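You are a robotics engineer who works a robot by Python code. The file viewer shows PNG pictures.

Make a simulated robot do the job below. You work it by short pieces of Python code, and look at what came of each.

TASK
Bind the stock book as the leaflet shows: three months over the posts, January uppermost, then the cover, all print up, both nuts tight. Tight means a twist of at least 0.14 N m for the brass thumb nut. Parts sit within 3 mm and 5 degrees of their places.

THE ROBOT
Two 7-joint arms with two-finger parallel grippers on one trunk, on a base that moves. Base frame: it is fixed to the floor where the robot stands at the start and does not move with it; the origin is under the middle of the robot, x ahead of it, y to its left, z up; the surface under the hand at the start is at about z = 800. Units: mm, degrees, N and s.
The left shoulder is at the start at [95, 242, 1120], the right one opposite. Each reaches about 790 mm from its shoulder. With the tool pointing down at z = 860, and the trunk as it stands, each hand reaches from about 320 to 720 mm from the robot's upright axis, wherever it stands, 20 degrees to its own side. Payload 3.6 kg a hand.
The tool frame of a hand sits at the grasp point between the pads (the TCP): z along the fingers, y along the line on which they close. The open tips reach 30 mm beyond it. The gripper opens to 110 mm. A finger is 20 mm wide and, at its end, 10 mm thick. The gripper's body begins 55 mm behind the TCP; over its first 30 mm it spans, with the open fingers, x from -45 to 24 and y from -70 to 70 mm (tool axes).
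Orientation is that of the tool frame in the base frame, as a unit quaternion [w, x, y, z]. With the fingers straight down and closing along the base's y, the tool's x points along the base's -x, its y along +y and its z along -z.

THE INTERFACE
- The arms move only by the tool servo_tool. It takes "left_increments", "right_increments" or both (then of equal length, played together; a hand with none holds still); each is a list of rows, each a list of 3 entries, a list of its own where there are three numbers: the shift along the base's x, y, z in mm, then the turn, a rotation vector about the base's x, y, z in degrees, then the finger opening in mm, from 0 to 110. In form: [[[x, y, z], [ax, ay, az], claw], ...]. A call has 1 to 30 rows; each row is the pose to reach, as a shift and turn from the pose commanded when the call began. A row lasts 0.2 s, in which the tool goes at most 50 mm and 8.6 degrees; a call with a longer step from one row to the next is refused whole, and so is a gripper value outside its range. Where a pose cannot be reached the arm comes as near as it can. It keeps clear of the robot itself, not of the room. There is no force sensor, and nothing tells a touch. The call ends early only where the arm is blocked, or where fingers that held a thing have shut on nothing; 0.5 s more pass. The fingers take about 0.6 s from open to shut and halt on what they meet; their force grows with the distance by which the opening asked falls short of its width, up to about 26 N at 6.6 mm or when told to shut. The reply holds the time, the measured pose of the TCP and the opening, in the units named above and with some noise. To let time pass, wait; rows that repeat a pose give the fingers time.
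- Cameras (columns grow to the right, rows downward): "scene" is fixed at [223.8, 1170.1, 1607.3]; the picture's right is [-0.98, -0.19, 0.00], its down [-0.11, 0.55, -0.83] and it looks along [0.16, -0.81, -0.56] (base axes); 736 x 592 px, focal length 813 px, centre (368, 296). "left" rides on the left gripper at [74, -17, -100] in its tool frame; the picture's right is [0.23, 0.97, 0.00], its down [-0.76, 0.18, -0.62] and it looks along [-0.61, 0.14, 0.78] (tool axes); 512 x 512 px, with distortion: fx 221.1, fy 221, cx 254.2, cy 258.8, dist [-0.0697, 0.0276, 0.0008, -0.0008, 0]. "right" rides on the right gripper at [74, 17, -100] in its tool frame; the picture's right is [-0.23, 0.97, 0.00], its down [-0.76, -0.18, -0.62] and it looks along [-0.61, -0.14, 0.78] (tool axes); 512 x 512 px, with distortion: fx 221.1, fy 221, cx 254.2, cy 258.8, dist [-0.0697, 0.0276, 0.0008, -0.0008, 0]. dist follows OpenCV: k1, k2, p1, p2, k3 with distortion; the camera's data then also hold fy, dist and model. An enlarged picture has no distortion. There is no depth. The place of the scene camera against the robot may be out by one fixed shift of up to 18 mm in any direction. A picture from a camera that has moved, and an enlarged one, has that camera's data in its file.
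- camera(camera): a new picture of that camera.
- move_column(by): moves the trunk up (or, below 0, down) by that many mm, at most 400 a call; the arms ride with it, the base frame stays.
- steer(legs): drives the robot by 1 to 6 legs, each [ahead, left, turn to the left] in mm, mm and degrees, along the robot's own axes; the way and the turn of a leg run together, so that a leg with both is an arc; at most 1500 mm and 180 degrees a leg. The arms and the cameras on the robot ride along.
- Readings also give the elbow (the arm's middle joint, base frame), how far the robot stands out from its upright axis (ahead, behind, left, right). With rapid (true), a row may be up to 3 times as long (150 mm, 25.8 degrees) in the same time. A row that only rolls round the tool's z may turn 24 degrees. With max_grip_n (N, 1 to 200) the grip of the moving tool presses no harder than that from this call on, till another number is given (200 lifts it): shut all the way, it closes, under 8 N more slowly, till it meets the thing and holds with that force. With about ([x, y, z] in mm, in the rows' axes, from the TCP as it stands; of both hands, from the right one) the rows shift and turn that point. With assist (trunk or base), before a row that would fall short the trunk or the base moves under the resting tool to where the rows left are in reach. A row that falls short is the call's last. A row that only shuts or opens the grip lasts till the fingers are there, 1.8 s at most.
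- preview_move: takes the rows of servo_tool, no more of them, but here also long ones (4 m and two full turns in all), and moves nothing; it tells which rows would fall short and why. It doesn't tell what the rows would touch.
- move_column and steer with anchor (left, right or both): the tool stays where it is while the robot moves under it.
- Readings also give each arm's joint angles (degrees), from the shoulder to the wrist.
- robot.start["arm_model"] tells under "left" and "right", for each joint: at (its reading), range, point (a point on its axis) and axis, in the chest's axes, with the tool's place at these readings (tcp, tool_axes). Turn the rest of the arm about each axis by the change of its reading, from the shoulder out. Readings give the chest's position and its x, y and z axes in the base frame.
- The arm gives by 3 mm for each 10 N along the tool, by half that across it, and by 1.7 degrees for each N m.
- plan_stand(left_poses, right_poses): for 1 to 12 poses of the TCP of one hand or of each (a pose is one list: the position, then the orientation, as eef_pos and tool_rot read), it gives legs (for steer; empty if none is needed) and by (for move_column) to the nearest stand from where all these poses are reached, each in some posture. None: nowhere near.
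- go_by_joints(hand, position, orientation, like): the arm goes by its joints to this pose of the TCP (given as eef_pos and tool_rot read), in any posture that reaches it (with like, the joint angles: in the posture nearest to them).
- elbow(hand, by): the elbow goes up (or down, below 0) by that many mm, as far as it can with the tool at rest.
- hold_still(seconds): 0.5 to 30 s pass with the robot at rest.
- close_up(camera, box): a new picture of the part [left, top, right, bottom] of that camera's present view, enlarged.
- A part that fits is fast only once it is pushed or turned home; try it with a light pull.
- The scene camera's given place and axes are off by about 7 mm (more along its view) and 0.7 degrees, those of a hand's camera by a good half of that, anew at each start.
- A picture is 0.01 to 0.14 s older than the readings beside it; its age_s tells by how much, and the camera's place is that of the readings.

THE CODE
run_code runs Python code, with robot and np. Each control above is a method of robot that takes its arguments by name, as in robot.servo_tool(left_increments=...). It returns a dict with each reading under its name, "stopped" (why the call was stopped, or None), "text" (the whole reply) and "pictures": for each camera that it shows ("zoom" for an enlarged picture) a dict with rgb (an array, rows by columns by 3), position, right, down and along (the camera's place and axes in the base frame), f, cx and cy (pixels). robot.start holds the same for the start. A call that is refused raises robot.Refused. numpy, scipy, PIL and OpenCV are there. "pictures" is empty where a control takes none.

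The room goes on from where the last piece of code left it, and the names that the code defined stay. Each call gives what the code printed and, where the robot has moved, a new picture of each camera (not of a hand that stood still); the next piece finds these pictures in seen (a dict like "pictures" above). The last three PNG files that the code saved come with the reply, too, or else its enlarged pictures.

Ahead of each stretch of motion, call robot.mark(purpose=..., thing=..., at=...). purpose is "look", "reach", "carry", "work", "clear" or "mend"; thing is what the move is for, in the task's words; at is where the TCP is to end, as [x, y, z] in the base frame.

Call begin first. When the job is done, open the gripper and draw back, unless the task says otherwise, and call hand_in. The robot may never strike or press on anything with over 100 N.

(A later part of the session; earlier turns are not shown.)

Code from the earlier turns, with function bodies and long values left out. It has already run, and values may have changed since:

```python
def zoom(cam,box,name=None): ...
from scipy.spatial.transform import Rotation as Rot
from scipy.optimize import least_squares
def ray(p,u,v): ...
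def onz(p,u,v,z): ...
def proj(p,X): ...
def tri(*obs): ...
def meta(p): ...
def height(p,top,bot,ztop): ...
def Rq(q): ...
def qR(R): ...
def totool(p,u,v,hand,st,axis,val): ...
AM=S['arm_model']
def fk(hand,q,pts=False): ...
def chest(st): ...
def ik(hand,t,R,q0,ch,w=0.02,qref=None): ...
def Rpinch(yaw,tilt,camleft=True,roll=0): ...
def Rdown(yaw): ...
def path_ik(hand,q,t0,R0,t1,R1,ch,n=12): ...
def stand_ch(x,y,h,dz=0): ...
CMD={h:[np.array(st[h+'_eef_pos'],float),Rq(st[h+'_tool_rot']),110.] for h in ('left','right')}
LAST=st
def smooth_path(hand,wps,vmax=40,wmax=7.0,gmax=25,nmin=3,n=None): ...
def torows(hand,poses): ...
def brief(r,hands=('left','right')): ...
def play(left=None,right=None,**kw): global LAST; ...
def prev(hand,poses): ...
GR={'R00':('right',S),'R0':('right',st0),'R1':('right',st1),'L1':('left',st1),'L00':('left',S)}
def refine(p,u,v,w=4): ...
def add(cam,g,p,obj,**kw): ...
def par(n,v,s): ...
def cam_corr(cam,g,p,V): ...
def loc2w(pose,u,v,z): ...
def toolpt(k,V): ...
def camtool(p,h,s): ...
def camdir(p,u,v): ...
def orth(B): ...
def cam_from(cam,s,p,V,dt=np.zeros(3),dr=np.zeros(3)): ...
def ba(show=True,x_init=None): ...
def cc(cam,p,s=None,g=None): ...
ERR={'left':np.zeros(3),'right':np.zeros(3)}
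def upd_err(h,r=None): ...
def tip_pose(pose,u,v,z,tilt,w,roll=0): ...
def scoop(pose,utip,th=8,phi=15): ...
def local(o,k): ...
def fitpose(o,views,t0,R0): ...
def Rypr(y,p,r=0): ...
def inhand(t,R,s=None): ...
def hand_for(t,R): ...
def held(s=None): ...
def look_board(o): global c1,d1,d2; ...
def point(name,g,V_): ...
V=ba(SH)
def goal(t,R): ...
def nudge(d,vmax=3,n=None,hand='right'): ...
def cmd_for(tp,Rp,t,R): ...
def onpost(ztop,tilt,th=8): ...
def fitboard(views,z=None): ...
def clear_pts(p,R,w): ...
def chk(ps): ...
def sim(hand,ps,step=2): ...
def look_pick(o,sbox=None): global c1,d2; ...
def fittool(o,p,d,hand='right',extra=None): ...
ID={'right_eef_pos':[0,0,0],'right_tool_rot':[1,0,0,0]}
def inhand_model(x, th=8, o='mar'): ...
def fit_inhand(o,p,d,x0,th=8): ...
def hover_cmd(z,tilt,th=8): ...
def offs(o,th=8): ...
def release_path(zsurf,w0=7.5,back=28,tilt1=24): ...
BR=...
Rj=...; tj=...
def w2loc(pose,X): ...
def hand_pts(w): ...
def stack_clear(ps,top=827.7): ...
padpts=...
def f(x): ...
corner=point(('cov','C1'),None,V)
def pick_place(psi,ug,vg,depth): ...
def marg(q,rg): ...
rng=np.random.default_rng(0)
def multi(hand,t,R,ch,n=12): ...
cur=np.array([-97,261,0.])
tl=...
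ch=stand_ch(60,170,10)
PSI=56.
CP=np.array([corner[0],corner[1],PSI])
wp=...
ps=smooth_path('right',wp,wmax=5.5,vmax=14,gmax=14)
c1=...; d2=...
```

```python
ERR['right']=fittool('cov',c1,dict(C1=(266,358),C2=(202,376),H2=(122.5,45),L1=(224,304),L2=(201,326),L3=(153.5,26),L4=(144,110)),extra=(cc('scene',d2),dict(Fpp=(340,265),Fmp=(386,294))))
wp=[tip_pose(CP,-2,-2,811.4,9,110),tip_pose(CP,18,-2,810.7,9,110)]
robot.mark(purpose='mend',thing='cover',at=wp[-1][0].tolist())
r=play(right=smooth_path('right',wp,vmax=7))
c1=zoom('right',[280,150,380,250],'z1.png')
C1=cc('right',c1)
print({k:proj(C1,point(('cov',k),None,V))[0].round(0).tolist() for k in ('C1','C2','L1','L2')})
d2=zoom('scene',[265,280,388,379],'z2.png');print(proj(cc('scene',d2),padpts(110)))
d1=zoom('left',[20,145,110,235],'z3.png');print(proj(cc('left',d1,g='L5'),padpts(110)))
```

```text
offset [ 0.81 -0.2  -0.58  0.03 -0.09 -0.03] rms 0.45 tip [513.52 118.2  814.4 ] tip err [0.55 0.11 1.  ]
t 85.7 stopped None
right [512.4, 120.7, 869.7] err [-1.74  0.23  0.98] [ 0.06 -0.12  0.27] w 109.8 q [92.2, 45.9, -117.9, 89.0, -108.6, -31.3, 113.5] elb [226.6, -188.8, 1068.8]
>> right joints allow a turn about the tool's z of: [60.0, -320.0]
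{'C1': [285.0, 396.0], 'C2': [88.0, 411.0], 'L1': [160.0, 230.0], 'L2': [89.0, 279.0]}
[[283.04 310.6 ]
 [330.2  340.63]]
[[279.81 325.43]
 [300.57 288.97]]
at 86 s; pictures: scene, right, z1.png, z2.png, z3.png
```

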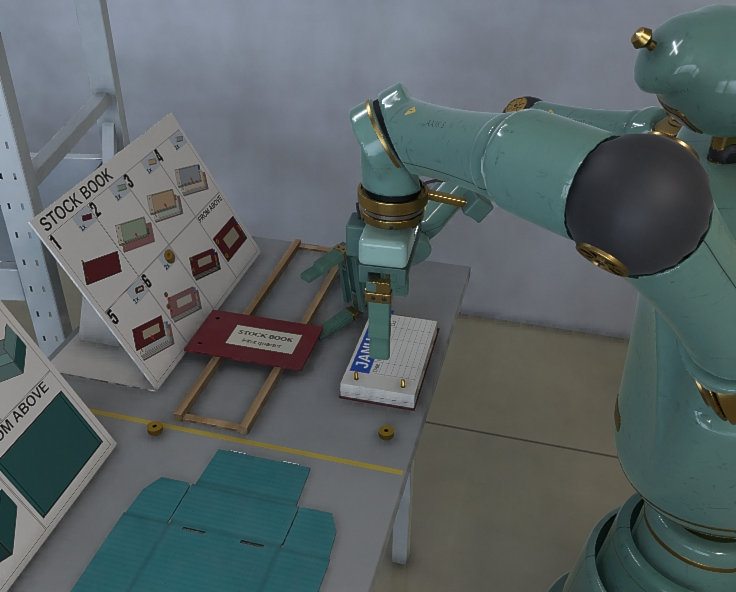

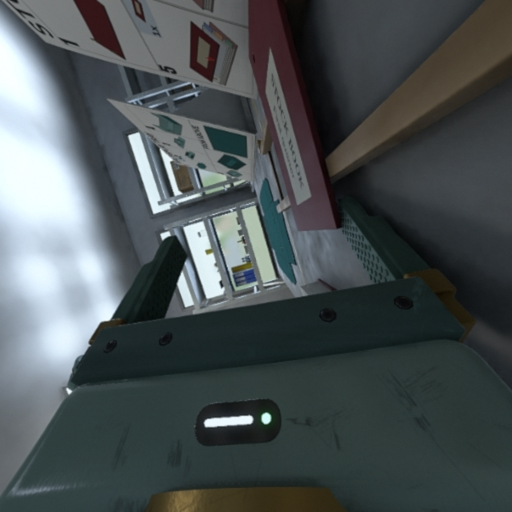

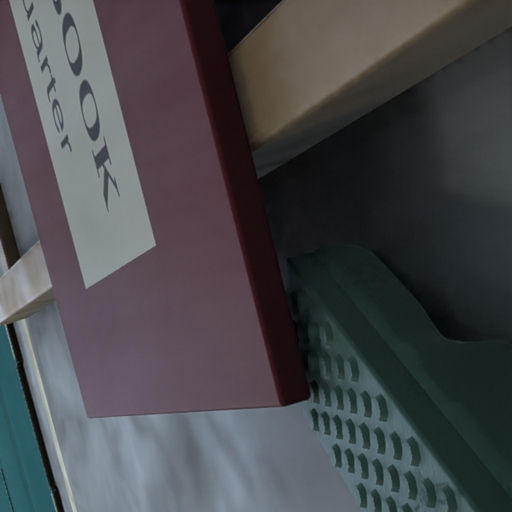

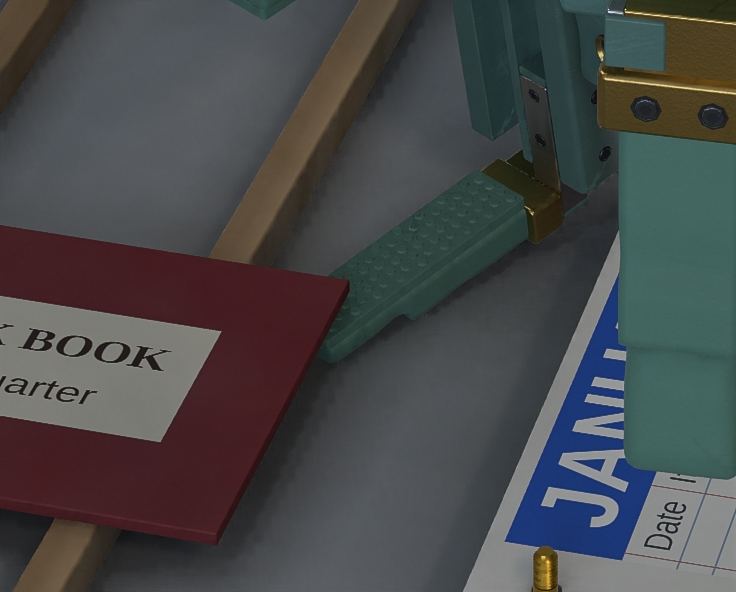

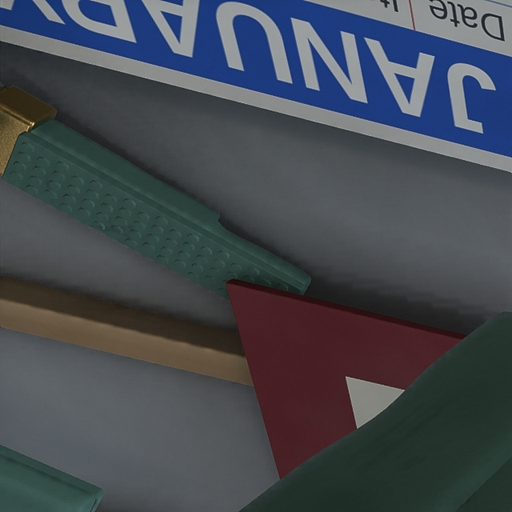

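```python
p0,R0,_=CMD['right'];cl=lambda w:np.array([10,w/2,29.]);c0_=p0+R0@cl(110);yaw=V['cov'][2]
a=np.array([np.cos(np.radians(yaw)),np.sin(np.radians(yaw)),0]);rr=124
ws=np.array([106,101,95,88,80,72,64,56,48,40,33,26,20,15,12]);ps=[]
for w in ws:
    s=(110-w)/(110-8.)
    dz=34.3*(1-(1-s)**1.5)          # rise of the tip: 3 mm free, then the cover's end
    ph=np.arcsin(max(0,dz-3)/rr);k=np.clip((s-0.08)/0.88,0,1)
    R=Rpinch(PSI,9+1*k,False,7.5*k)
    ps.append((c0_+a*rr*(1-np.cos(ph))+[0,0,dz]-R@cl(w),R,float(w)))
pe=c0_+a*rr*(1-np.cos(np.arcsin(31.3/rr)))+[0,0,36.3]-R@cl(4)
ps.append((pe,R,8.));ps.append((pe,R,0.))
print(np.array([p[0] for p in ps]).T);stack_clear(ps,829);print(np.round([(p+hand_pts(w)@R.T)[:,2].min() for p,R,w in ps],1))
robot.mark(purpose='mend',thing='cover',at=pe.tolist())
r=play(right=ps)
c1=zoom('right',[170,20,330,280],'z1.png')
d2=zoom('scene',[180,265,350,390],'z2.png')
d1=zoom('left',[0,150,110,280],'z3.png')
```

```text
[[513.97 513.81 514.   514.23 514.51 514.77 515.02 515.22 515.37 515.45 515.43 515.33 515.15 514.92 514.74 513.99 513.99]
 [120.21 119.86 119.3  118.67 117.98 117.33 116.72 116.15 115.62 115.12 114.73 114.37 114.09 113.88 113.76 113.48 113.48]
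 [868.74 868.73 868.72 868.58 868.25 867.73 867.02 866.09 864.94 863.53 862.08 860.39 858.72 857.13 856.07 854.43 854.43]]
stack [4.1 4.  3.9 3.8 3.8 3.8 3.8 3.8 3.7 3.7 3.4 2.9 2.3 1.8 1.4 0.7 0.7]
[801.  803.4 806.3 809.5 813.  816.4 818.5 817.4 816.1 814.6 813.1 811.3 809.5 807.9 806.8 805.1 805.1]
t 89.6 stopped None
right [513.8, 113.3, 855.0] err [-0.19 -0.18  0.57] [ 0.04 -0.03 -0.1 ] w 3.3 q [92.0, 45.2, -119.9, 87.1, -108.6, -33.1, 122.4] elb [227.9, -185.4, 1064.9]
>> right joints allow a turn about the tool's z of: [50.0, -320.0]
at 90 s; pictures: scene, right, z1.png, z2.png, z3.png
```

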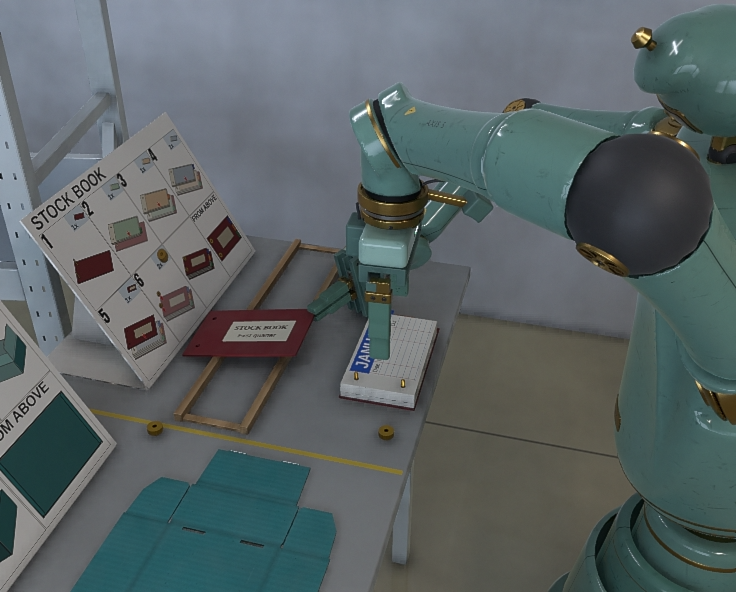

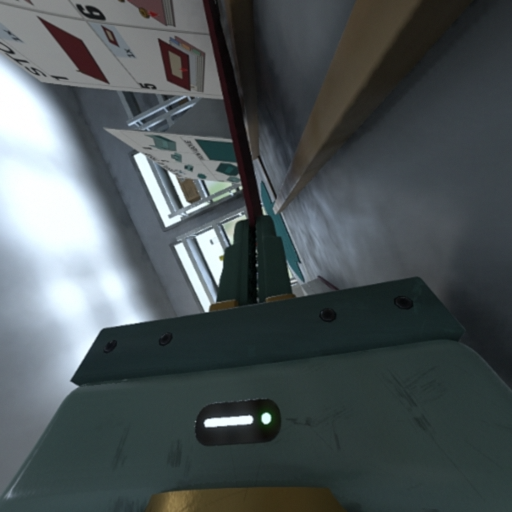

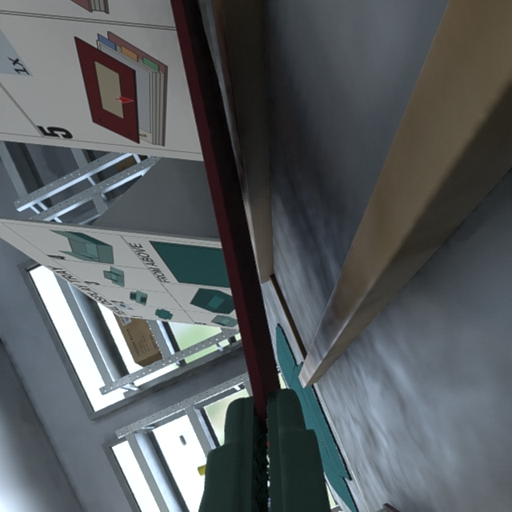

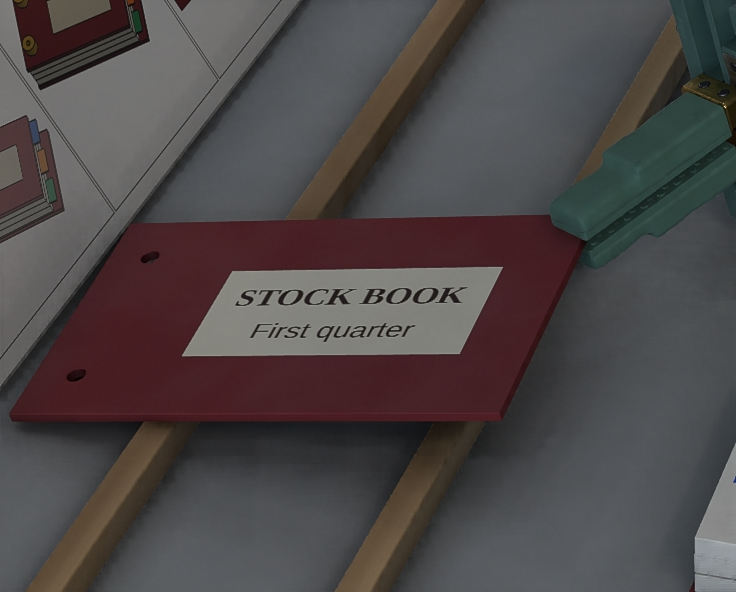

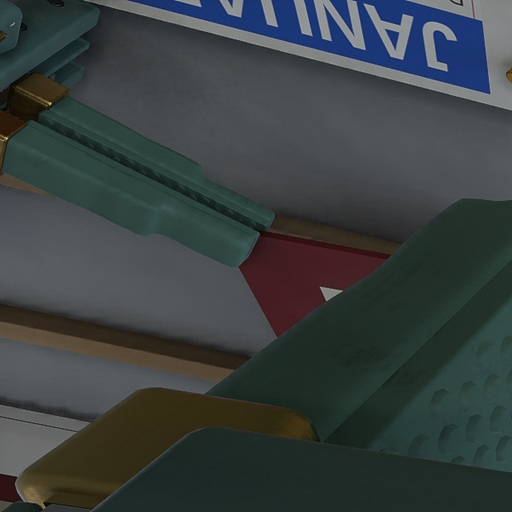

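```python
tp,Rp=fitpose('cov',[(cc('scene',d2),dict(H1=(150,257),H2=(76,375),L3=(232,271),L4=(182,356),L1=(503,267),L2=(460,354),C3=(131,224),C4=(10,414),C2=(501,413))),
   (cc('left',d1,g='L5'),dict(L1=(319,287)))],[695,172,812],Rypr(-3,12,-4))
t_,R_=inhand(tp,Rp);print(t_,R_,'corner in tool',t_+R_@local('cov','C1'))
e1=zoom('scene',[255,270,378,369],'z1.png')
e2=zoom('right',[210,180,295,265],'z2.png')
e3=zoom('left',[20,165,105,250],'z3.png')
CT=cam_from('right',ID,e2,V);print(proj(CT,[[9.58,1.65,28.75],[9.58,-1.65,28.75]]),proj(CT,t_+R_@local('cov','C1')))
```

```text
fit [696.89 173.83 815.82] ypr [-3.08 11.37 -4.05] rms 0.3 max 0.5 sd [0.42 0.93 0.74 0.29 0.16 0.16]
[118.25  -3.27 157.24] [[ 0.85 -0.53  0.  ]
 [-0.   -0.01 -1.  ]
 [ 0.53  0.85 -0.01]] corner in tool [ 0.06 -2.1  15.82]
[[271.07 226.6 ]
 [242.47 232.98]] [[259.26 366.69]]
at 90 s; pictures: z1.png, z2.png, z3.png
```

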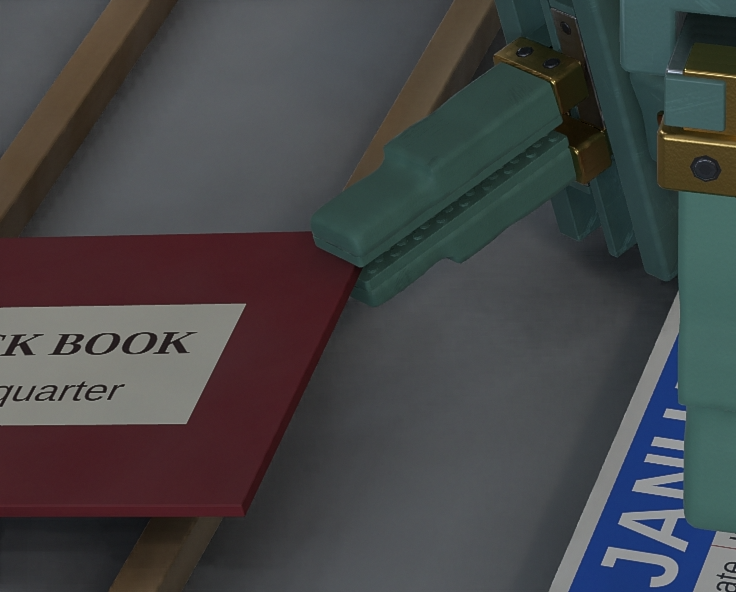

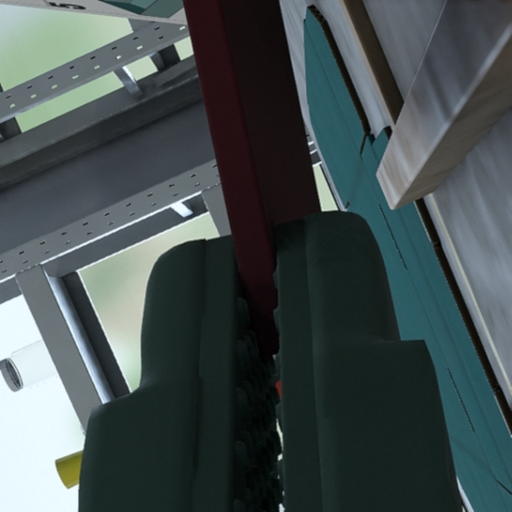

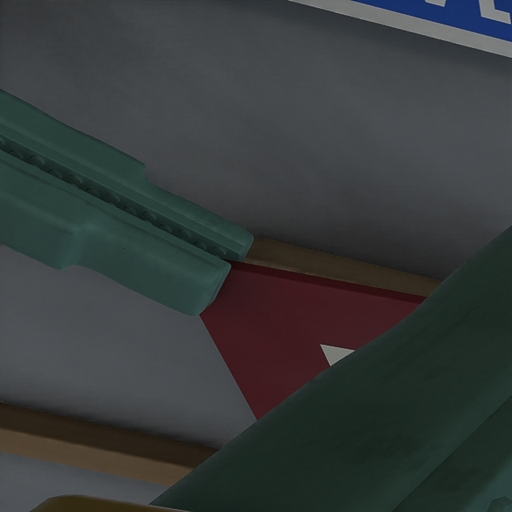

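```python
HT,HR=t_,R_
robot.mark(purpose='carry',thing='cover',at=[457,72,880])
r=play(right=smooth_path('right',[([512,111,888],Rpinch(PSI+1,4,False,3),0)],vmax=8,wmax=2))
d2=zoom('scene',[180,235,350,360],'z2.png')
e2=zoom('right',[210,180,295,265],'z1.png')
print(robot.plan_stand(right_poses=[list(hand_for(*onpost(846,7,4))[0])+qR(hand_for(*onpost(846,7,4))[1]),list(CMD['right'][0])+qR(CMD['right'][1])],left_poses=[[371,337,832]+qR(Rdown(0)),[689,394,832]+qR(Rdown(0)),[361,258,870]+qR(Rdown(0))])['text'])
```

```text
t 91.0 stopped None
right [511.1, 112.0, 888.5] err [-0.9  1.   0.5] [-0.06  0.15 -0.04] w 3.2 q [92.5, 47.5, -117.6, 89.2, -109.4, -37.2, 120.4] elb [224.2, -194.4, 1069.2]
>> right joints allow a turn about the tool's z of: [50.0, -320.0]
legs: [[75.0, -75.0, 0.0]]
by: -200.0
at 91 s; pictures: scene, right, z2.png, z1.png
```

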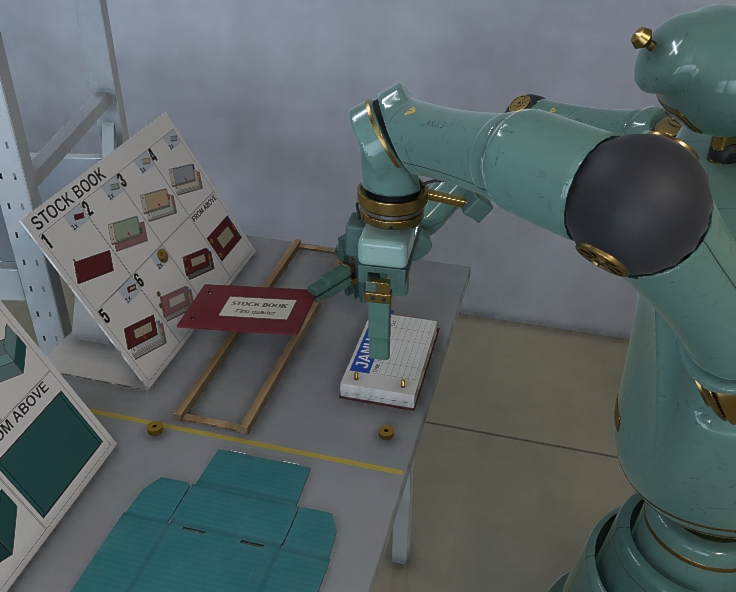

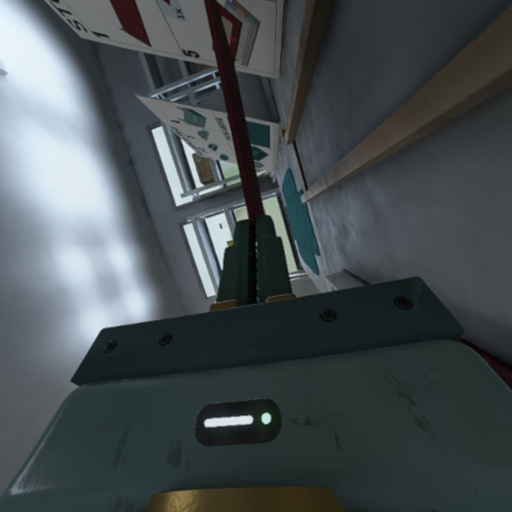

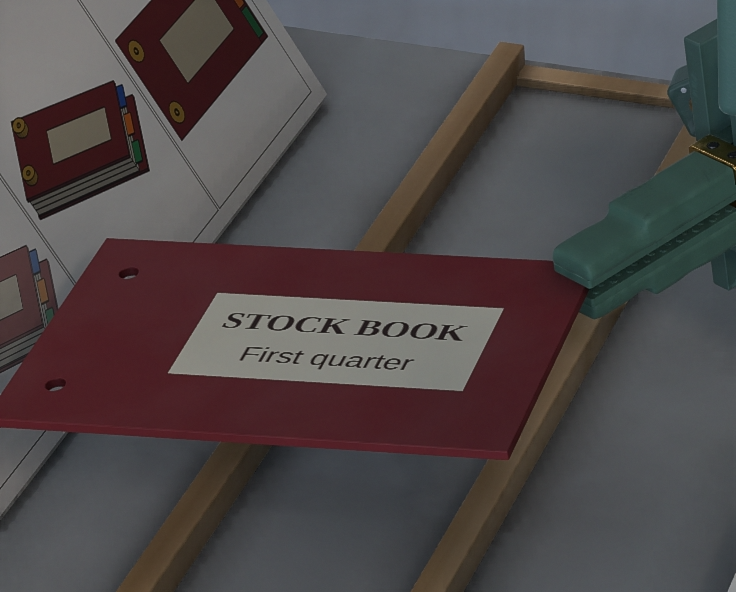

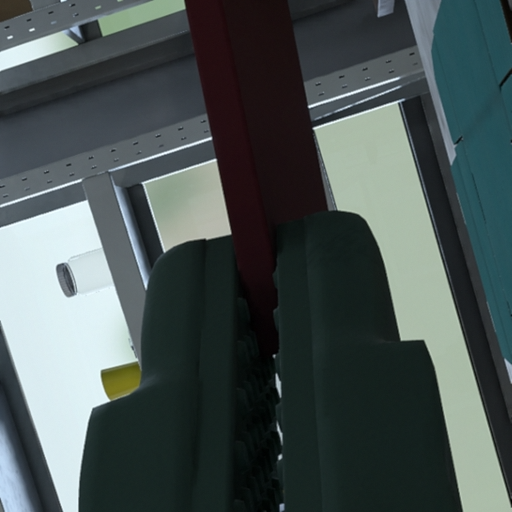

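```python
tp,Rp=fitpose('cov',[(cc('scene',d2),dict(H1=(128.5,273),H2=(55,384.5),L3=(217,293),L4=(167,373),L1=(504,308),L2=(463,391),C3=(107,239),C2=(509,450)))],*held())
t_,R_=inhand(tp,Rp);print(t_,R_,t_+R_@local('cov','C1'))
HR=R_;HT=np.array([0.06,-2.0,15.8])-HR@local('cov','C1');print(HT)
PH=hand_for(*onpost(850,10,4));PP=hand_for(*onpost(836.5,11.5,4));print(PH[0],PP[0],(PP[0]+hand_pts(4)@PP[1].T)[:,2].min())
REL=(np.array([470,62,896.]),Rpinch(145.5,16,False))
for base in ([60,170,10],[50,170,5],[50,150,5],[70,170,8],[60,150,0]):
    q=np.array(LAST['right_joint angles'],float);ql=np.array(LAST['left_joint angles'],float)
    for s in np.linspace(0,1,8):
        ch=stand_ch(*(cur+(np.array(base)-cur)*s))
        q,e,_=ik('right',CMD['right'][0],CMD['right'][1],q,ch);ql,el,_=ik('left',tl,Rdown(0),ql,ch)
    print(base,np.round(q),round(e),'L',np.round(ql),round(el))
    t,R=CMD['right'][:2]
    for nm,(t1,R1) in (('hover',PH),('place',PP),('rel',REL)):
        q,e,pts=path_ik('right',q,t,R,t1,R1,ch,8);t,R=t1,R1;print('  ',nm,np.round(q),round(e,1),np.round(pts[3]))
    q=np.array([102,2,-123,37,141,-84,45.]);t=np.array([689,394,832.]);R=Rdown(0)
    for nm,t1 in (('nut2',[689,394,832]),('post2',[431,255,865]),('post1',[361,258,865]),('nut1',[371,337,832])):
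        q,e,pts=path_ik('left',q,t,R,t1,R,ch,6);t=np.array(t1,float);print('  ',nm,np.round(q),round(e,1),np.round(pts[3]))
```

```text
fit [696.01 180.74 873.32] ypr [-1.16  5.2  -1.85] rms 0.37 max 0.8 sd [1.18 2.72 1.96 0.32 0.22 0.23]
[117.56  -2.61 159.12] [[ 0.85 -0.53  0.01]
 [ 0.01 -0.   -1.  ]
 [ 0.53  0.85  0.  ]] [-0.74 -3.78 17.79]
[118.37  -0.83 157.13]
[458.37  72.28 879.85] [458.41  73.18 871.08] 816.7164382510957
[60, 170, 10] [  77.   66. -114.  130.  -63.  -42.   54.] 0 L [ -9. 128.  52. 132. 162. -99.  84.] 1
   hover [ 107.   35. -145.   87. -141. -105.  170.] 0.0 [ 485. -168. 1118.]
   place [ 106.   34. -145.   86. -141. -104.  170.] 0.0 [ 487. -164. 1115.]
   rel [ 115.   39. -145.   92. -151.  -96.  163.] 0.0 [ 476. -186. 1153.]
   nut2 [ 102.    2. -123.   37.  141.  -84.   45.] 0.0 [ 421.  466. 1104.]
   post2 [ 129.    3. -129.  116.  119.  -54.  102.] 0.0 [ 393.  468. 1248.]
   post1 [ 134.    0. -129.  130.  108.  -48.  118.] 0.0 [ 385.  451. 1269.]
   nut1 [ 130.   12. -141.  133.   94.  -46.  114.] 0.0 [ 381.  520. 1246.]
[50, 170, 5] [  79.   58. -112.  125.  -63.  -37.   55.] 0 L [  2. 126.  40. 135. 162. -98.  83.] 4
   hover [ 106.   26. -145.   80. -135. -109.  170.] 7.2 [ 463. -159. 1116.]
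   place [ 105.   26. -145.   79. -136. -108.  170.] 8.2 [ 463. -156. 1111.]
   rel [ 113.   28. -145.   83. -144. -102.  165.] 5.6 [ 458. -169. 1151.]
   nut2 [ 104.   11. -124.   46.  140.  -81.   47.] 0.0 [ 430.  481. 1117.]
   post2 [ 130.    9. -131.  119.  116.  -54.  105.] 0.0 [ 404.  469. 1249.]
   post1 [ 134.    6. -131.  133.  105.  -49.  122.] 0.0 [ 397.  452. 1267.]
   nut1 [ 130.   18. -143.  136.   91.  -48.  118.] 0.0 [ 392.  524. 1242.]
[50, 150, 5] [  80.   54. -113.  125.  -57.  -40.   51.] 0 L [  8. 125.  32. 134. 162. -98.  78.] 3
   hover [ 106.   23. -145.   79. -133. -108.  170.] 5.6 [ 467. -163. 1115.]
   place [ 105.   23. -145.   78. -135. -107.  170.] 6.8 [ 468. -161. 1111.]
   rel [ 113.   25. -145.   83. -143. -101.  164.] 4.2 [ 463. -174. 1151.]
   nut2 [ 105.   13. -124.   46.  140.  -81.   45.] 0.0 [ 427.  473. 1117.]
   post2 [ 130.   12. -132.  121.  114.  -55.  104.] 0.0 [ 400.  470. 1247.]
   post1 [ 133.   10. -133.  135.  103.  -51.  122.] 0.0 [ 396.  457. 1263.]
   nut1 [ 130.   24. -144.  137.   90.  -50.  115.] 0.0 [ 382.  532. 1236.]
[70, 170, 8] [  77.   63. -114.  130.  -62.  -42.   52.] 0 L [ -1. 127.  45. 136. 162. -97.  83.] 5
   hover [ 107.   33. -145.   87. -141. -104.  169.] 0.0 [ 489. -170. 1119.]
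   place [ 106.   32. -145.   86. -141. -103.  169.] 0.0 [ 490. -166. 1115.]
   rel [ 115.   36. -145.   92. -151.  -95.  163.] 0.0 [ 479. -187. 1155.]
   nut2 [ 105.    9. -125.   50.  139.  -79.   49.] 0.0 [ 435.  491. 1122.]
   post2 [ 130.    5. -130.  120.  116.  -53.  106.] 0.0 [ 410.  466. 1252.]
   post1 [ 134.    1. -130.  133.  104.  -48.  124.] 0.0 [ 403.  447. 1270.]
   nut1 [ 130.   14. -142.  137.   89.  -47.  120.] 0.0 [ 400.  519. 1246.]
[60, 150, 0] [  81.   48. -113.  123.  -55.  -38.   49.] 0 L [ 28. 127.  13. 140. 162. -95.  74.] 10
   hover [ 105.   16. -145.   76. -131. -109.  170.] 8.7 [ 459. -162. 1114.]
   place [ 105.   16. -145.   76. -132. -107.  170.] 10.0 [ 460. -160. 1110.]
   rel [ 112.   17. -145.   79. -139. -103.  164.] 7.3 [ 456. -169. 1150.]
   nut2 [ 109.   25. -128.   62.  135.  -75.   51.] 0.0 [ 447.  501. 1140.]
   post2 [ 131.   19. -134.  128.  109.  -56.  112.] 0.0 [ 429.  472. 1247.]
   post1 [ 132.   15. -134.  141.   97.  -54.  131.] 0.0 [ 429.  455. 1256.]
   nut1 [ 128.   32. -145.  142.   87.  -57.  120.] 5.1 [ 410.  544. 1219.]
at 91 s; pictures: none, as the robot has not moved
```

```python
def ik_m(hand,t,R,q0,ch,m):
    c,C=ch;tc=C.T@(np.array(t)-c);Rc=C.T@R;rg=np.array(AM[hand]['range'])
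    def f(q):
        a,B=fk(hand,q);return np.r_[a-tc,np.degrees(Rot.from_matrix(B@Rc.T).as_rotvec())*3,0.003*(q-q0)]
    r=least_squares(f,np.clip(q0,rg[:,0]+m+.01,rg[:,1]-m-.01),bounds=(rg[:,0]+m,rg[:,1]-m),max_nfev=40);return r.x,np.linalg.norm(r.fun[:6])
def bestm(hand,t,R,q0,ch):
    best=(-1,None)
    for m in (1,3,5,7,10):
        q,e=ik_m(hand,t,R,q0,ch,m)
        if e<0.5: best=(m,np.round(q))
        else: break
    return best
qh=np.array([107,35,-145,87,-141,-105,168.])
for base in ([70,170,10],[80,170,15],[90,190,15],[90,150,15],[100,170,20],[90,130,10],[80,120,20],[100,200,10]):
    ch=stand_ch(*base);shl=ch[0]+ch[1]@np.array([19.4,241.5,0]);shr=ch[0]+ch[1]@np.array([19.4,-241.5,0])
    print(base,bestm('right',*PH,qh,ch),bestm('right',*REL,qh,ch),'L dist',[round(np.linalg.norm(np.array(p)+[0,0,190]-shl)) for p in ([689,394,832],[371,337,832],[361,258,865],tl)],np.round(shr))
```

```text
[70, 170, 10] (3, array([ 107.,   36., -144.,   90., -143., -102.,  169.])) (5, array([ 114.,   41., -142.,   95., -155.,  -94.,  165.])) L dist [578, 283, 300, 290] [ 204.  -51. 1120.]
[80, 170, 15] (3, array([ 108.,   47., -144.,   97., -150.,  -96.,  167.])) (3, array([ 116.,   51., -144.,  102., -161.,  -89.,  164.])) L dist [590, 295, 312, 300] [ 233.  -39. 1120.]
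[90, 190, 15] (3, array([ 108.,   51., -144.,   99., -153.,  -97.,  168.])) (1, array([ 118.,   55., -146.,  104., -163.,  -90.,  164.])) L dist [582, 293, 315, 291] [ 243.  -19. 1120.]
[90, 150, 15] (5, array([ 106.,   45., -142.,   99., -151.,  -92.,  166.])) (3, array([ 116.,   49., -144.,  104., -161.,  -84.,  162.])) L dist [579, 280, 293, 294] [ 243.  -59. 1120.]
[100, 170, 20] (3, array([ 108.,   58., -144.,  105., -158.,  -90.,  167.])) (-1, None) L dist [593, 298, 315, 302] [ 271.  -24. 1120.]
[90, 130, 10] (5, array([ 106.,   33., -142.,   94., -145.,  -93.,  166.])) (7, array([ 113.,   38., -140.,   99., -157.,  -85.,  163.])) L dist [557, 255, 262, 281] [ 224.  -91. 1120.]
[80, 120, 20] (5, array([ 107.,   49., -142.,  101., -151.,  -88.,  165.])) (1, array([ 117.,   51., -146.,  106., -160.,  -81.,  161.])) L dist [612, 305, 308, 325] [ 251.  -74. 1120.]
[100, 200, 10] (3, array([ 108.,   44., -144.,   97., -151.,  -98.,  168.])) (1, array([ 117.,   47., -146.,  102., -160.,  -91.,  163.])) L dist [551, 268, 295, 266] [ 234.  -21. 1120.]
at 91 s; pictures: none, as the robot has not moved
```

```python
robot.mark(purpose='carry',thing='cover',at=CMD['right'][0].tolist())
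st=robot.steer(legs=[[159,-139,12]],anchor='both');LAST=st
print(st['text'])
for h in ('left','right'): print(np.array(st[h+'_eef_pos'])-CMD[h][0],np.degrees(Rot.from_matrix(Rq(st[h+'_tool_rot'])@CMD[h][1].T).as_rotvec()))
for h in ('left','right'): CMD[h][0]=np.array(st[h+'_eef_pos'],float);CMD[h][1]=Rq(st[h+'_tool_rot'])
d1=zoom('left',[65,95,155,185],'z1.png')
d2=zoom('scene',[320,310,443,409],'z2.png')
```

```text
t: 96.2
left_eef_pos: [360.1, 444.5, 1103.8]
left_tool_rot: [-0.002, 0.003, 1.0, 0.002]
left_gripper_width: 110.0
left_joint angles: [-1.5, 127.5, 42.4, 132.1, 162.9, -98.8, 75.9]
left_elbow: [143.6, 637.1, 1316.1]
right_eef_pos: [517.8, 106.4, 888.7]
right_tool_rot: [-0.658, 0.694, -0.228, 0.179]
right_gripper_width: 3.2
right_joint angles: [69.7, 63.0, -108.4, 133.6, -53.5, -46.3, 43.0]
right_elbow: [409.3, -318.5, 1026.8]
trunk travel left (down, up): [-238.0, 525.0]
robot x, y, heading: [85.5, 133.1, 11.7]
stands out: [450.0, 314.0, 551.0, 574.0]
chest position: [155.6, 150.5, 1125.2]
chest axes: [[0.9573, 0.1996, -0.2092], [-0.204, 0.979, 0.0002], [0.2049, 0.0425, 0.9779]]
[ 8.1 -4.  -0.8] [ 0.23  0.12 -0.57]
[ 5.8 -4.6  0.7] [ 0.03 -0.06 -0.4 ]
at 96 s; pictures: scene, right, left, z1.png, z2.png
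```

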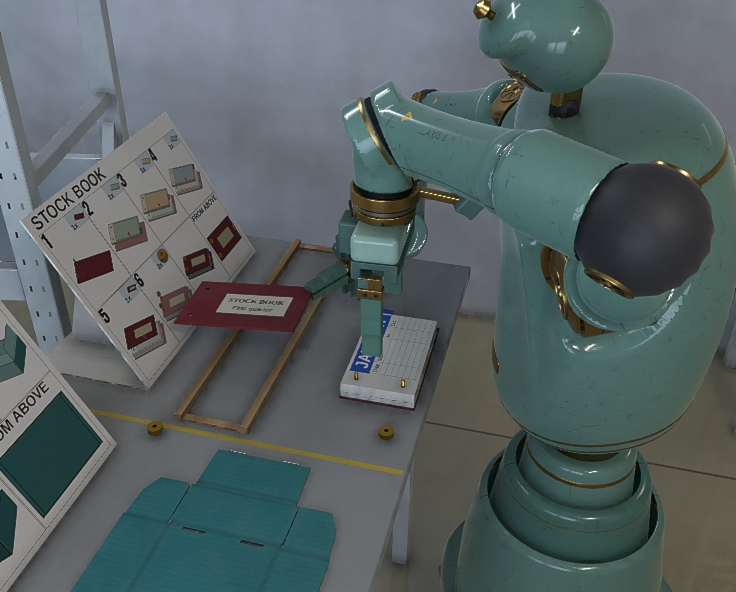

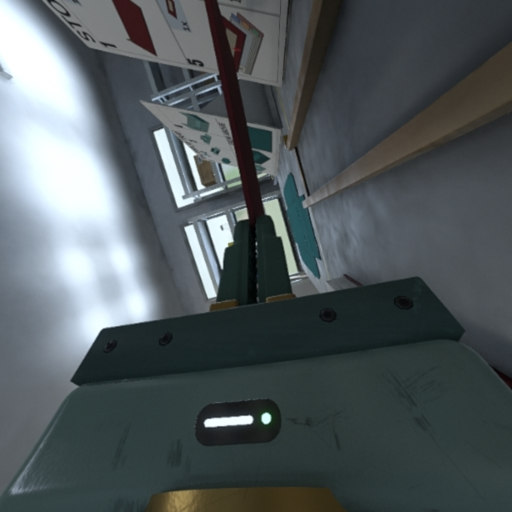

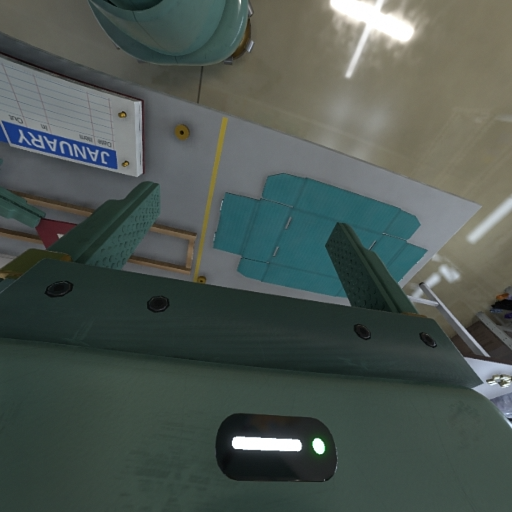

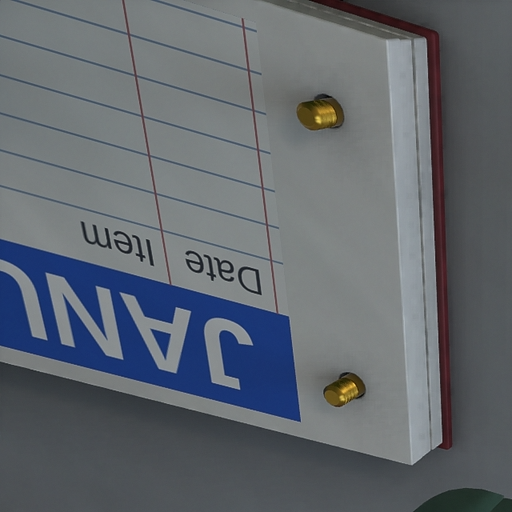

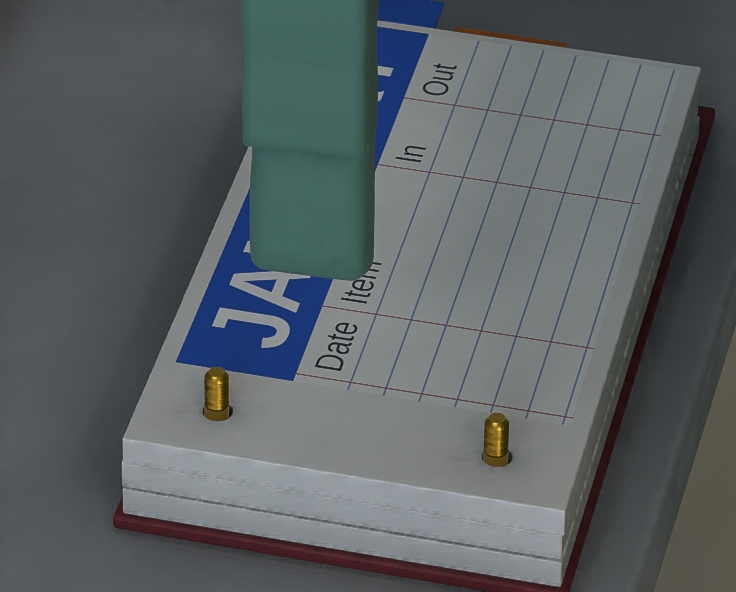

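```python
def register(g,hand,p,pts,sp=1.0,sr=0.25):
    GR[g]=(hand,LAST)
    def f(x):
        cam=cam_from(hand,LAST,p,V,x[:3],x[3:])
        return np.r_[np.concatenate([proj(cam,X)[0]-uv for X,uv in pts]),x[:3]/sp,x[3:]/sr]
    r=least_squares(f,np.zeros(6));V[g+'_t']=r.x[:3];V[g+'_r']=r.x[3:];print(g,r.x,'res',r.fun[:-6].round(1))
bp=lambda k:point(('brd',k),None,dict(V,brd=BR))
register('L7','left',d1,[(tj+Rj@local('jan',k),uv) for k,uv in dict(G3=(301,422),G4=(289,317),R4e=(243,19),C4=(387,40),C3=(412,464)).items()]+[(bp('P1'),(306,115)),(bp('P2'),(332,395))])
PH=hand_for(*onpost(854,9,4))
p0,R0,_=CMD['right']
Rm=hand_for(np.zeros(3),Rypr(55,5,-1))[1]
ps=smooth_path('right',[([478,80,893],Rm,0),(PH[0],PH[1],0)],wmax=4.5)
print(np.round([min((p+R@(HT+HR@local('cov',k)))[2]-4 for k in ('C3','C4','C2')) for p,R,g in ps]))
stack_clear(ps,829)
if prev('right',ps) and len(ps)<=30:
    robot.mark(purpose='carry',thing='cover',at=PH[0].tolist())
    r=play(right=ps)
    def look_cov():
        global d1,d2
        d2=zoom('scene',[320,310,443,409],'z1.png');d1=zoom('left',[65,95,155,185],'z2.png')
        t,R=held()
        for nm,cam in (('scene',cc('scene',d2)),('left',cc('left',d1,g='L7'))):
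            print(nm,{k:proj(cam,t+R@local('cov',k))[0].round(0).tolist() for k in ('H1','H2','C3','C4','L3','L4')},{k:proj(cam,bp(k))[0].round(0).tolist() for k in ('P1','P2')})
    look_cov()
```

```text
L7 [ 0.01  0.75  0.73  0.08 -0.02  0.13] res [-0.1 -0.6 -0.2 -0.7  0.4 -0.2 -0.5 -0.9  0.1  1.   0.2  0.4  0.3  1.3]
[865. 866. 866. 866. 867. 868. 868. 869. 869. 870. 870. 870. 871. 871. 871. 871. 870. 867. 864. 860. 857. 854. 851. 850. 848. 848. 847.]
stack [15.8 16.8 18.  19.7 21.6 23.7 27.1 31.3 35.6 39.9 44.1 48.1 51.7 55.1 55.5 54.3 53.3 52.  50.  47.8 45.3 42.8 41.  39.7 38.8 38.2 38. ]
27 every row is in reach
t 102.0 stopped None
right [459.9, 72.9, 880.9] err [1.56 1.15 0.21] [-0.26 -0.07 -0.  ] w 3.3 q [105.0, 37.4, -139.8, 93.5, -146.8, -94.3, 167.6] elb [512.1, -201.0, 1109.9]
>> right joints allow a turn about the tool's z of: [10.0, -350.0]
scene {'H1': [210.0, 333.0], 'H2': [492.0, 379.0], 'C3': [104.0, 371.0], 'C4': [567.0, 448.0], 'L3': [287.0, 226.0], 'L4': [482.0, 257.0]} {'P1': [498.0, 419.0], 'P2': [218.0, 373.0]}
left {'H1': [316.0, 416.0], 'H2': [287.0, 129.0], 'C3': [391.0, 504.0], 'C4': [360.0, 45.0], 'L3': [147.0, 347.0], 'L4': [109.0, 132.0]} {'P1': [306.0, 115.0], 'P2': [332.0, 396.0]}
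at 102 s; pictures: scene, right, z1.png, z2.png
```

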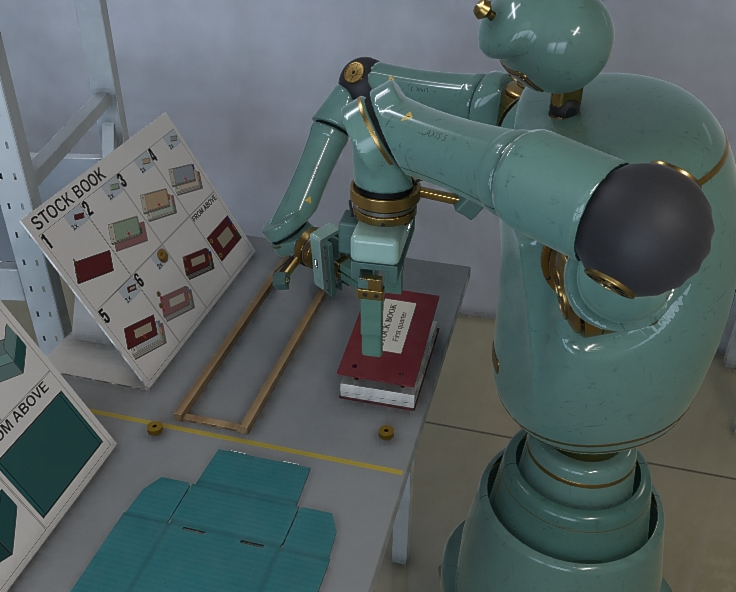

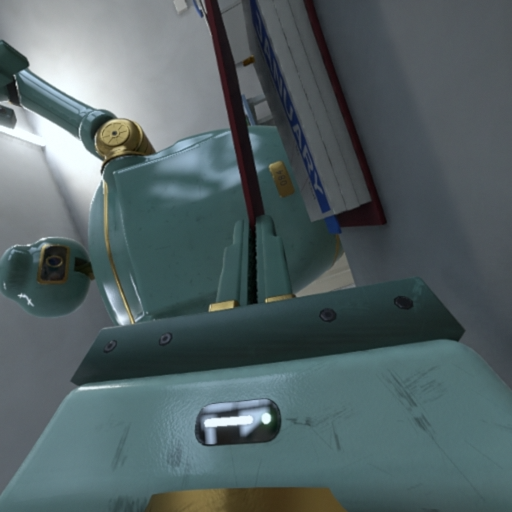

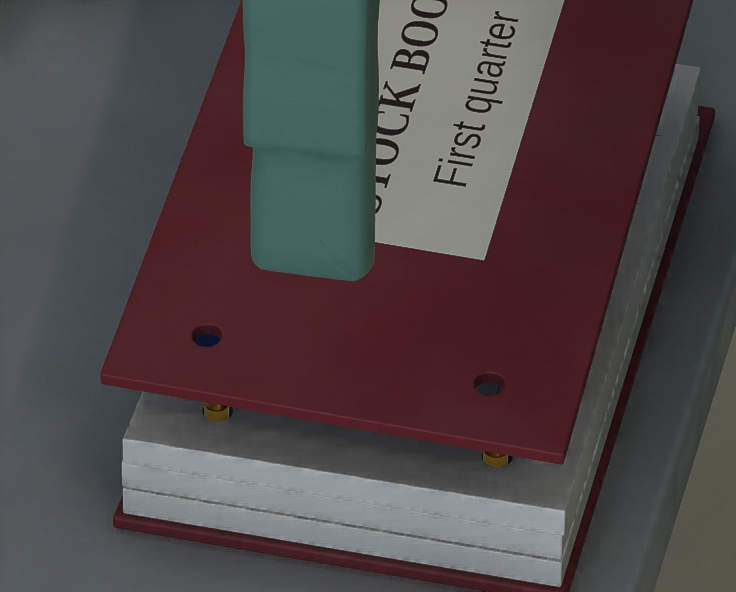

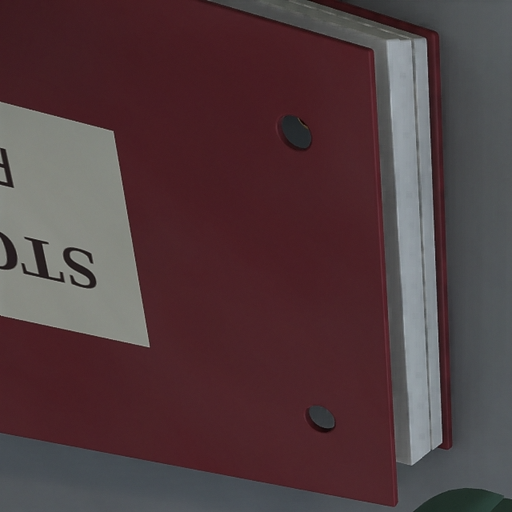

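```python
tp,Rp=fitpose('cov',[(cc('scene',d2),dict(H1=(206.5,336),H2=(489,384),L4=(484,260),C3=(101,376),C4=(563,452))),
  (cc('left',d1,g='L7'),dict(H1=(320,418.5),H2=(293.5,133),L3=(150,347),L4=(114,131),C3=(392,505),C4=(368,49)))],*held())
offs('cov',4)
p1,R1=cmd_for(tp,Rp,*onpost(845,10,4))
print(p1-CMD['right'][0])
ps=smooth_path('right',[(p1,R1,0)],vmax=3,wmax=0.5)
if prev('right',ps):
    robot.mark(purpose='carry',thing='cover',at=p1.tolist())
    r=play(right=ps)
    look_cov()
```

```text
fit [398.43 258.6  852.94] ypr [86.58  9.78  0.24] rms 0.88 max 2.1 sd [0.12 0.24 0.31 0.45 0.31 0.19]
H1 [ 1.87  1.49 10.64]
H2 [ 1.92  2.49 10.93]
[ 0.65 -0.99 -6.99]
4 every row is in reach
t 103.0 stopped None
right [458.2, 72.3, 872.8] err [-0.79  1.54 -0.9 ] [-0.06  0.08 -0.34] w 3.3 q [104.1, 36.8, -140.0, 92.7, -147.1, -94.6, 167.1] elb [514.0, -199.3, 1107.4]
>> right joints allow a turn about the tool's z of: [10.0, -350.0]
scene {'H1': [223.0, 359.0], 'H2': [505.0, 404.0], 'C3': [118.0, 398.0], 'C4': [580.0, 473.0], 'L3': [299.0, 251.0], 'L4': [494.0, 282.0]} {'P1': [498.0, 419.0], 'P2': [218.0, 373.0]}
left {'H1': [325.0, 396.0], 'H2': [296.0, 109.0], 'C3': [399.0, 483.0], 'C4': [366.0, 25.0], 'L3': [159.0, 327.0], 'L4': [120.0, 114.0]} {'P1': [306.0, 115.0], 'P2': [332.0, 396.0]}
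at 103 s; pictures: scene, right, z1.png, z2.png
```

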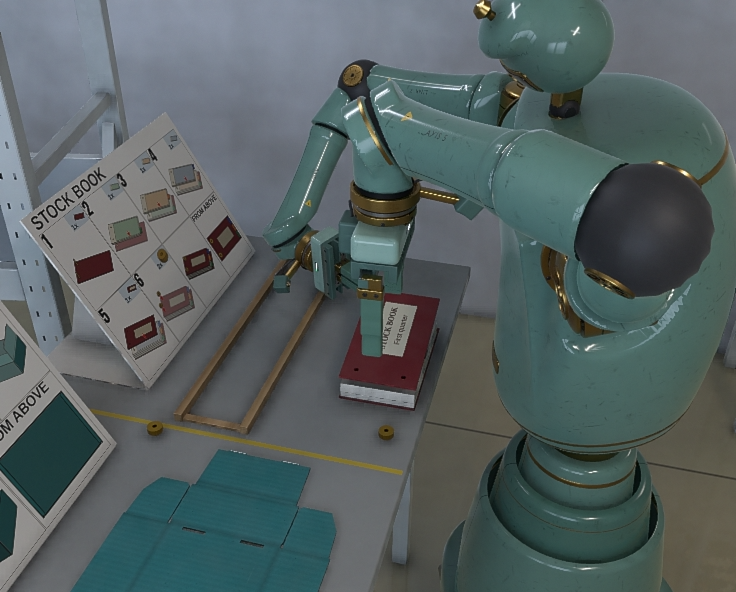

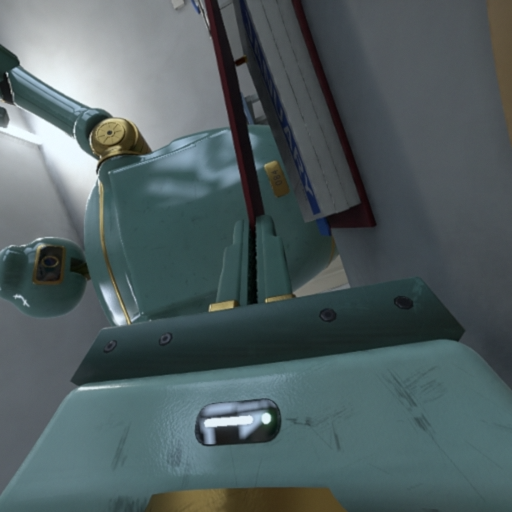

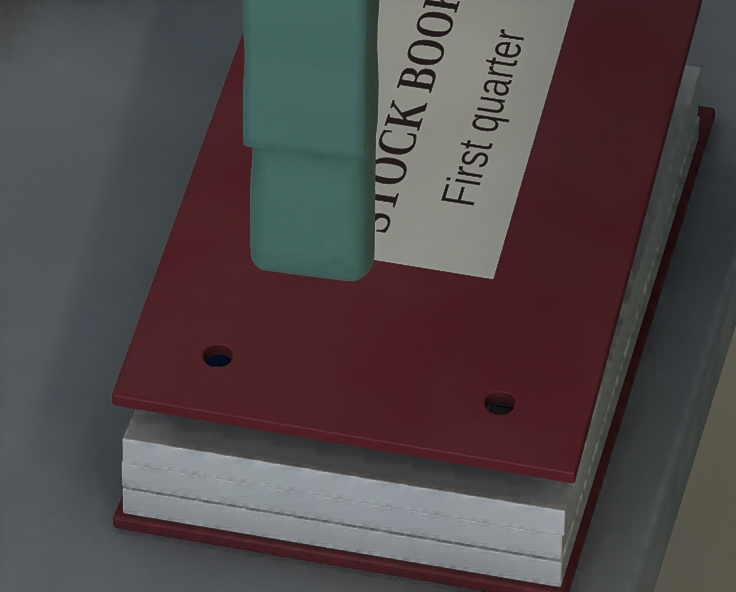

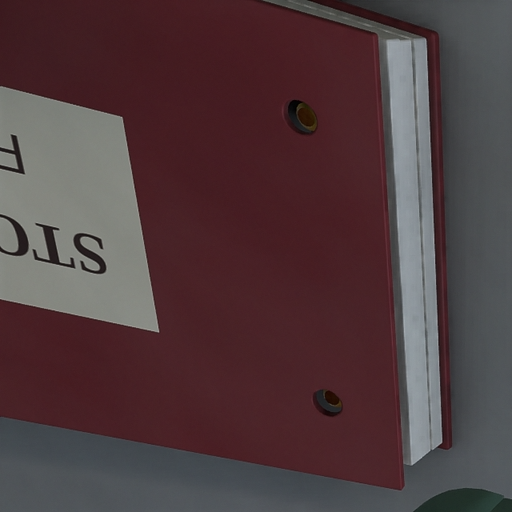

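```python
tp,Rp=fitpose('cov',[(cc('scene',d2),dict(H1=(217.5,356),H2=(499.5,403.5),L4=(494,279),C3=(112,396),C4=(574,472))),
  (cc('left',d1,g='L7'),dict(H1=(326.5,402.5),H2=(299,117),L3=(160,332),L4=(123,117),C3=(398,488),C4=(373,34)))],tp,Rp)
offs('cov',4)
t1,Ra=onpost(843.5,10,4)
if np.linalg.norm((t1-tp)[:2])<1.5:
    wp=[cmd_for(tp,Rp,t1,Ra)+(0,),cmd_for(tp,Rp,*onpost(836,11.3,4))+(0,)]
    ps=smooth_path('right',wp,vmax=2.5,wmax=0.5)
    print([w[0] for w in wp],(ps[-1][0]+hand_pts(4)@ps[-1][1].T)[:,2].min())
    if prev('right',ps):
        robot.mark(purpose='carry',thing='cover',at=wp[-1][0].tolist())
        r=play(right=ps)
        look_cov()
```

```text
fit [395.87 257.72 846.57] ypr [87.01  9.74  0.12] rms 0.94 max 2.6 sd [0.12 0.24 0.32 0.46 0.32 0.2 ]
H1 [-0.66  0.88  4.34]
H2 [-0.64  1.33  4.48]
[array([460.79,  70.2 , 871.57]), array([460.83,  70.93, 868.21])] 813.9506469184907
5 every row is in reach
t 104.2 stopped None
right [459.9, 72.4, 868.9] err [-0.93  1.47  0.69] [ 0.46 -0.13 -0.22] w 3.1 q [103.8, 36.1, -140.4, 91.6, -147.4, -94.9, 167.6] elb [515.4, -191.8, 1103.8]
>> right joints allow a turn about the tool's z of: [0.0, -350.0]
scene {'H1': [223.0, 381.0], 'H2': [504.0, 425.0], 'C3': [119.0, 421.0], 'C4': [580.0, 495.0], 'L3': [297.0, 271.0], 'L4': [492.0, 301.0]} {'P1': [498.0, 419.0], 'P2': [218.0, 373.0]}
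left {'H1': [335.0, 389.0], 'H2': [305.0, 107.0], 'C3': [407.0, 475.0], 'C4': [374.0, 23.0], 'L3': [171.0, 323.0], 'L4': [133.0, 113.0]} {'P1': [306.0, 115.0], 'P2': [332.0, 396.0]}
at 104 s; pictures: scene, right, z1.png, z2.png
```

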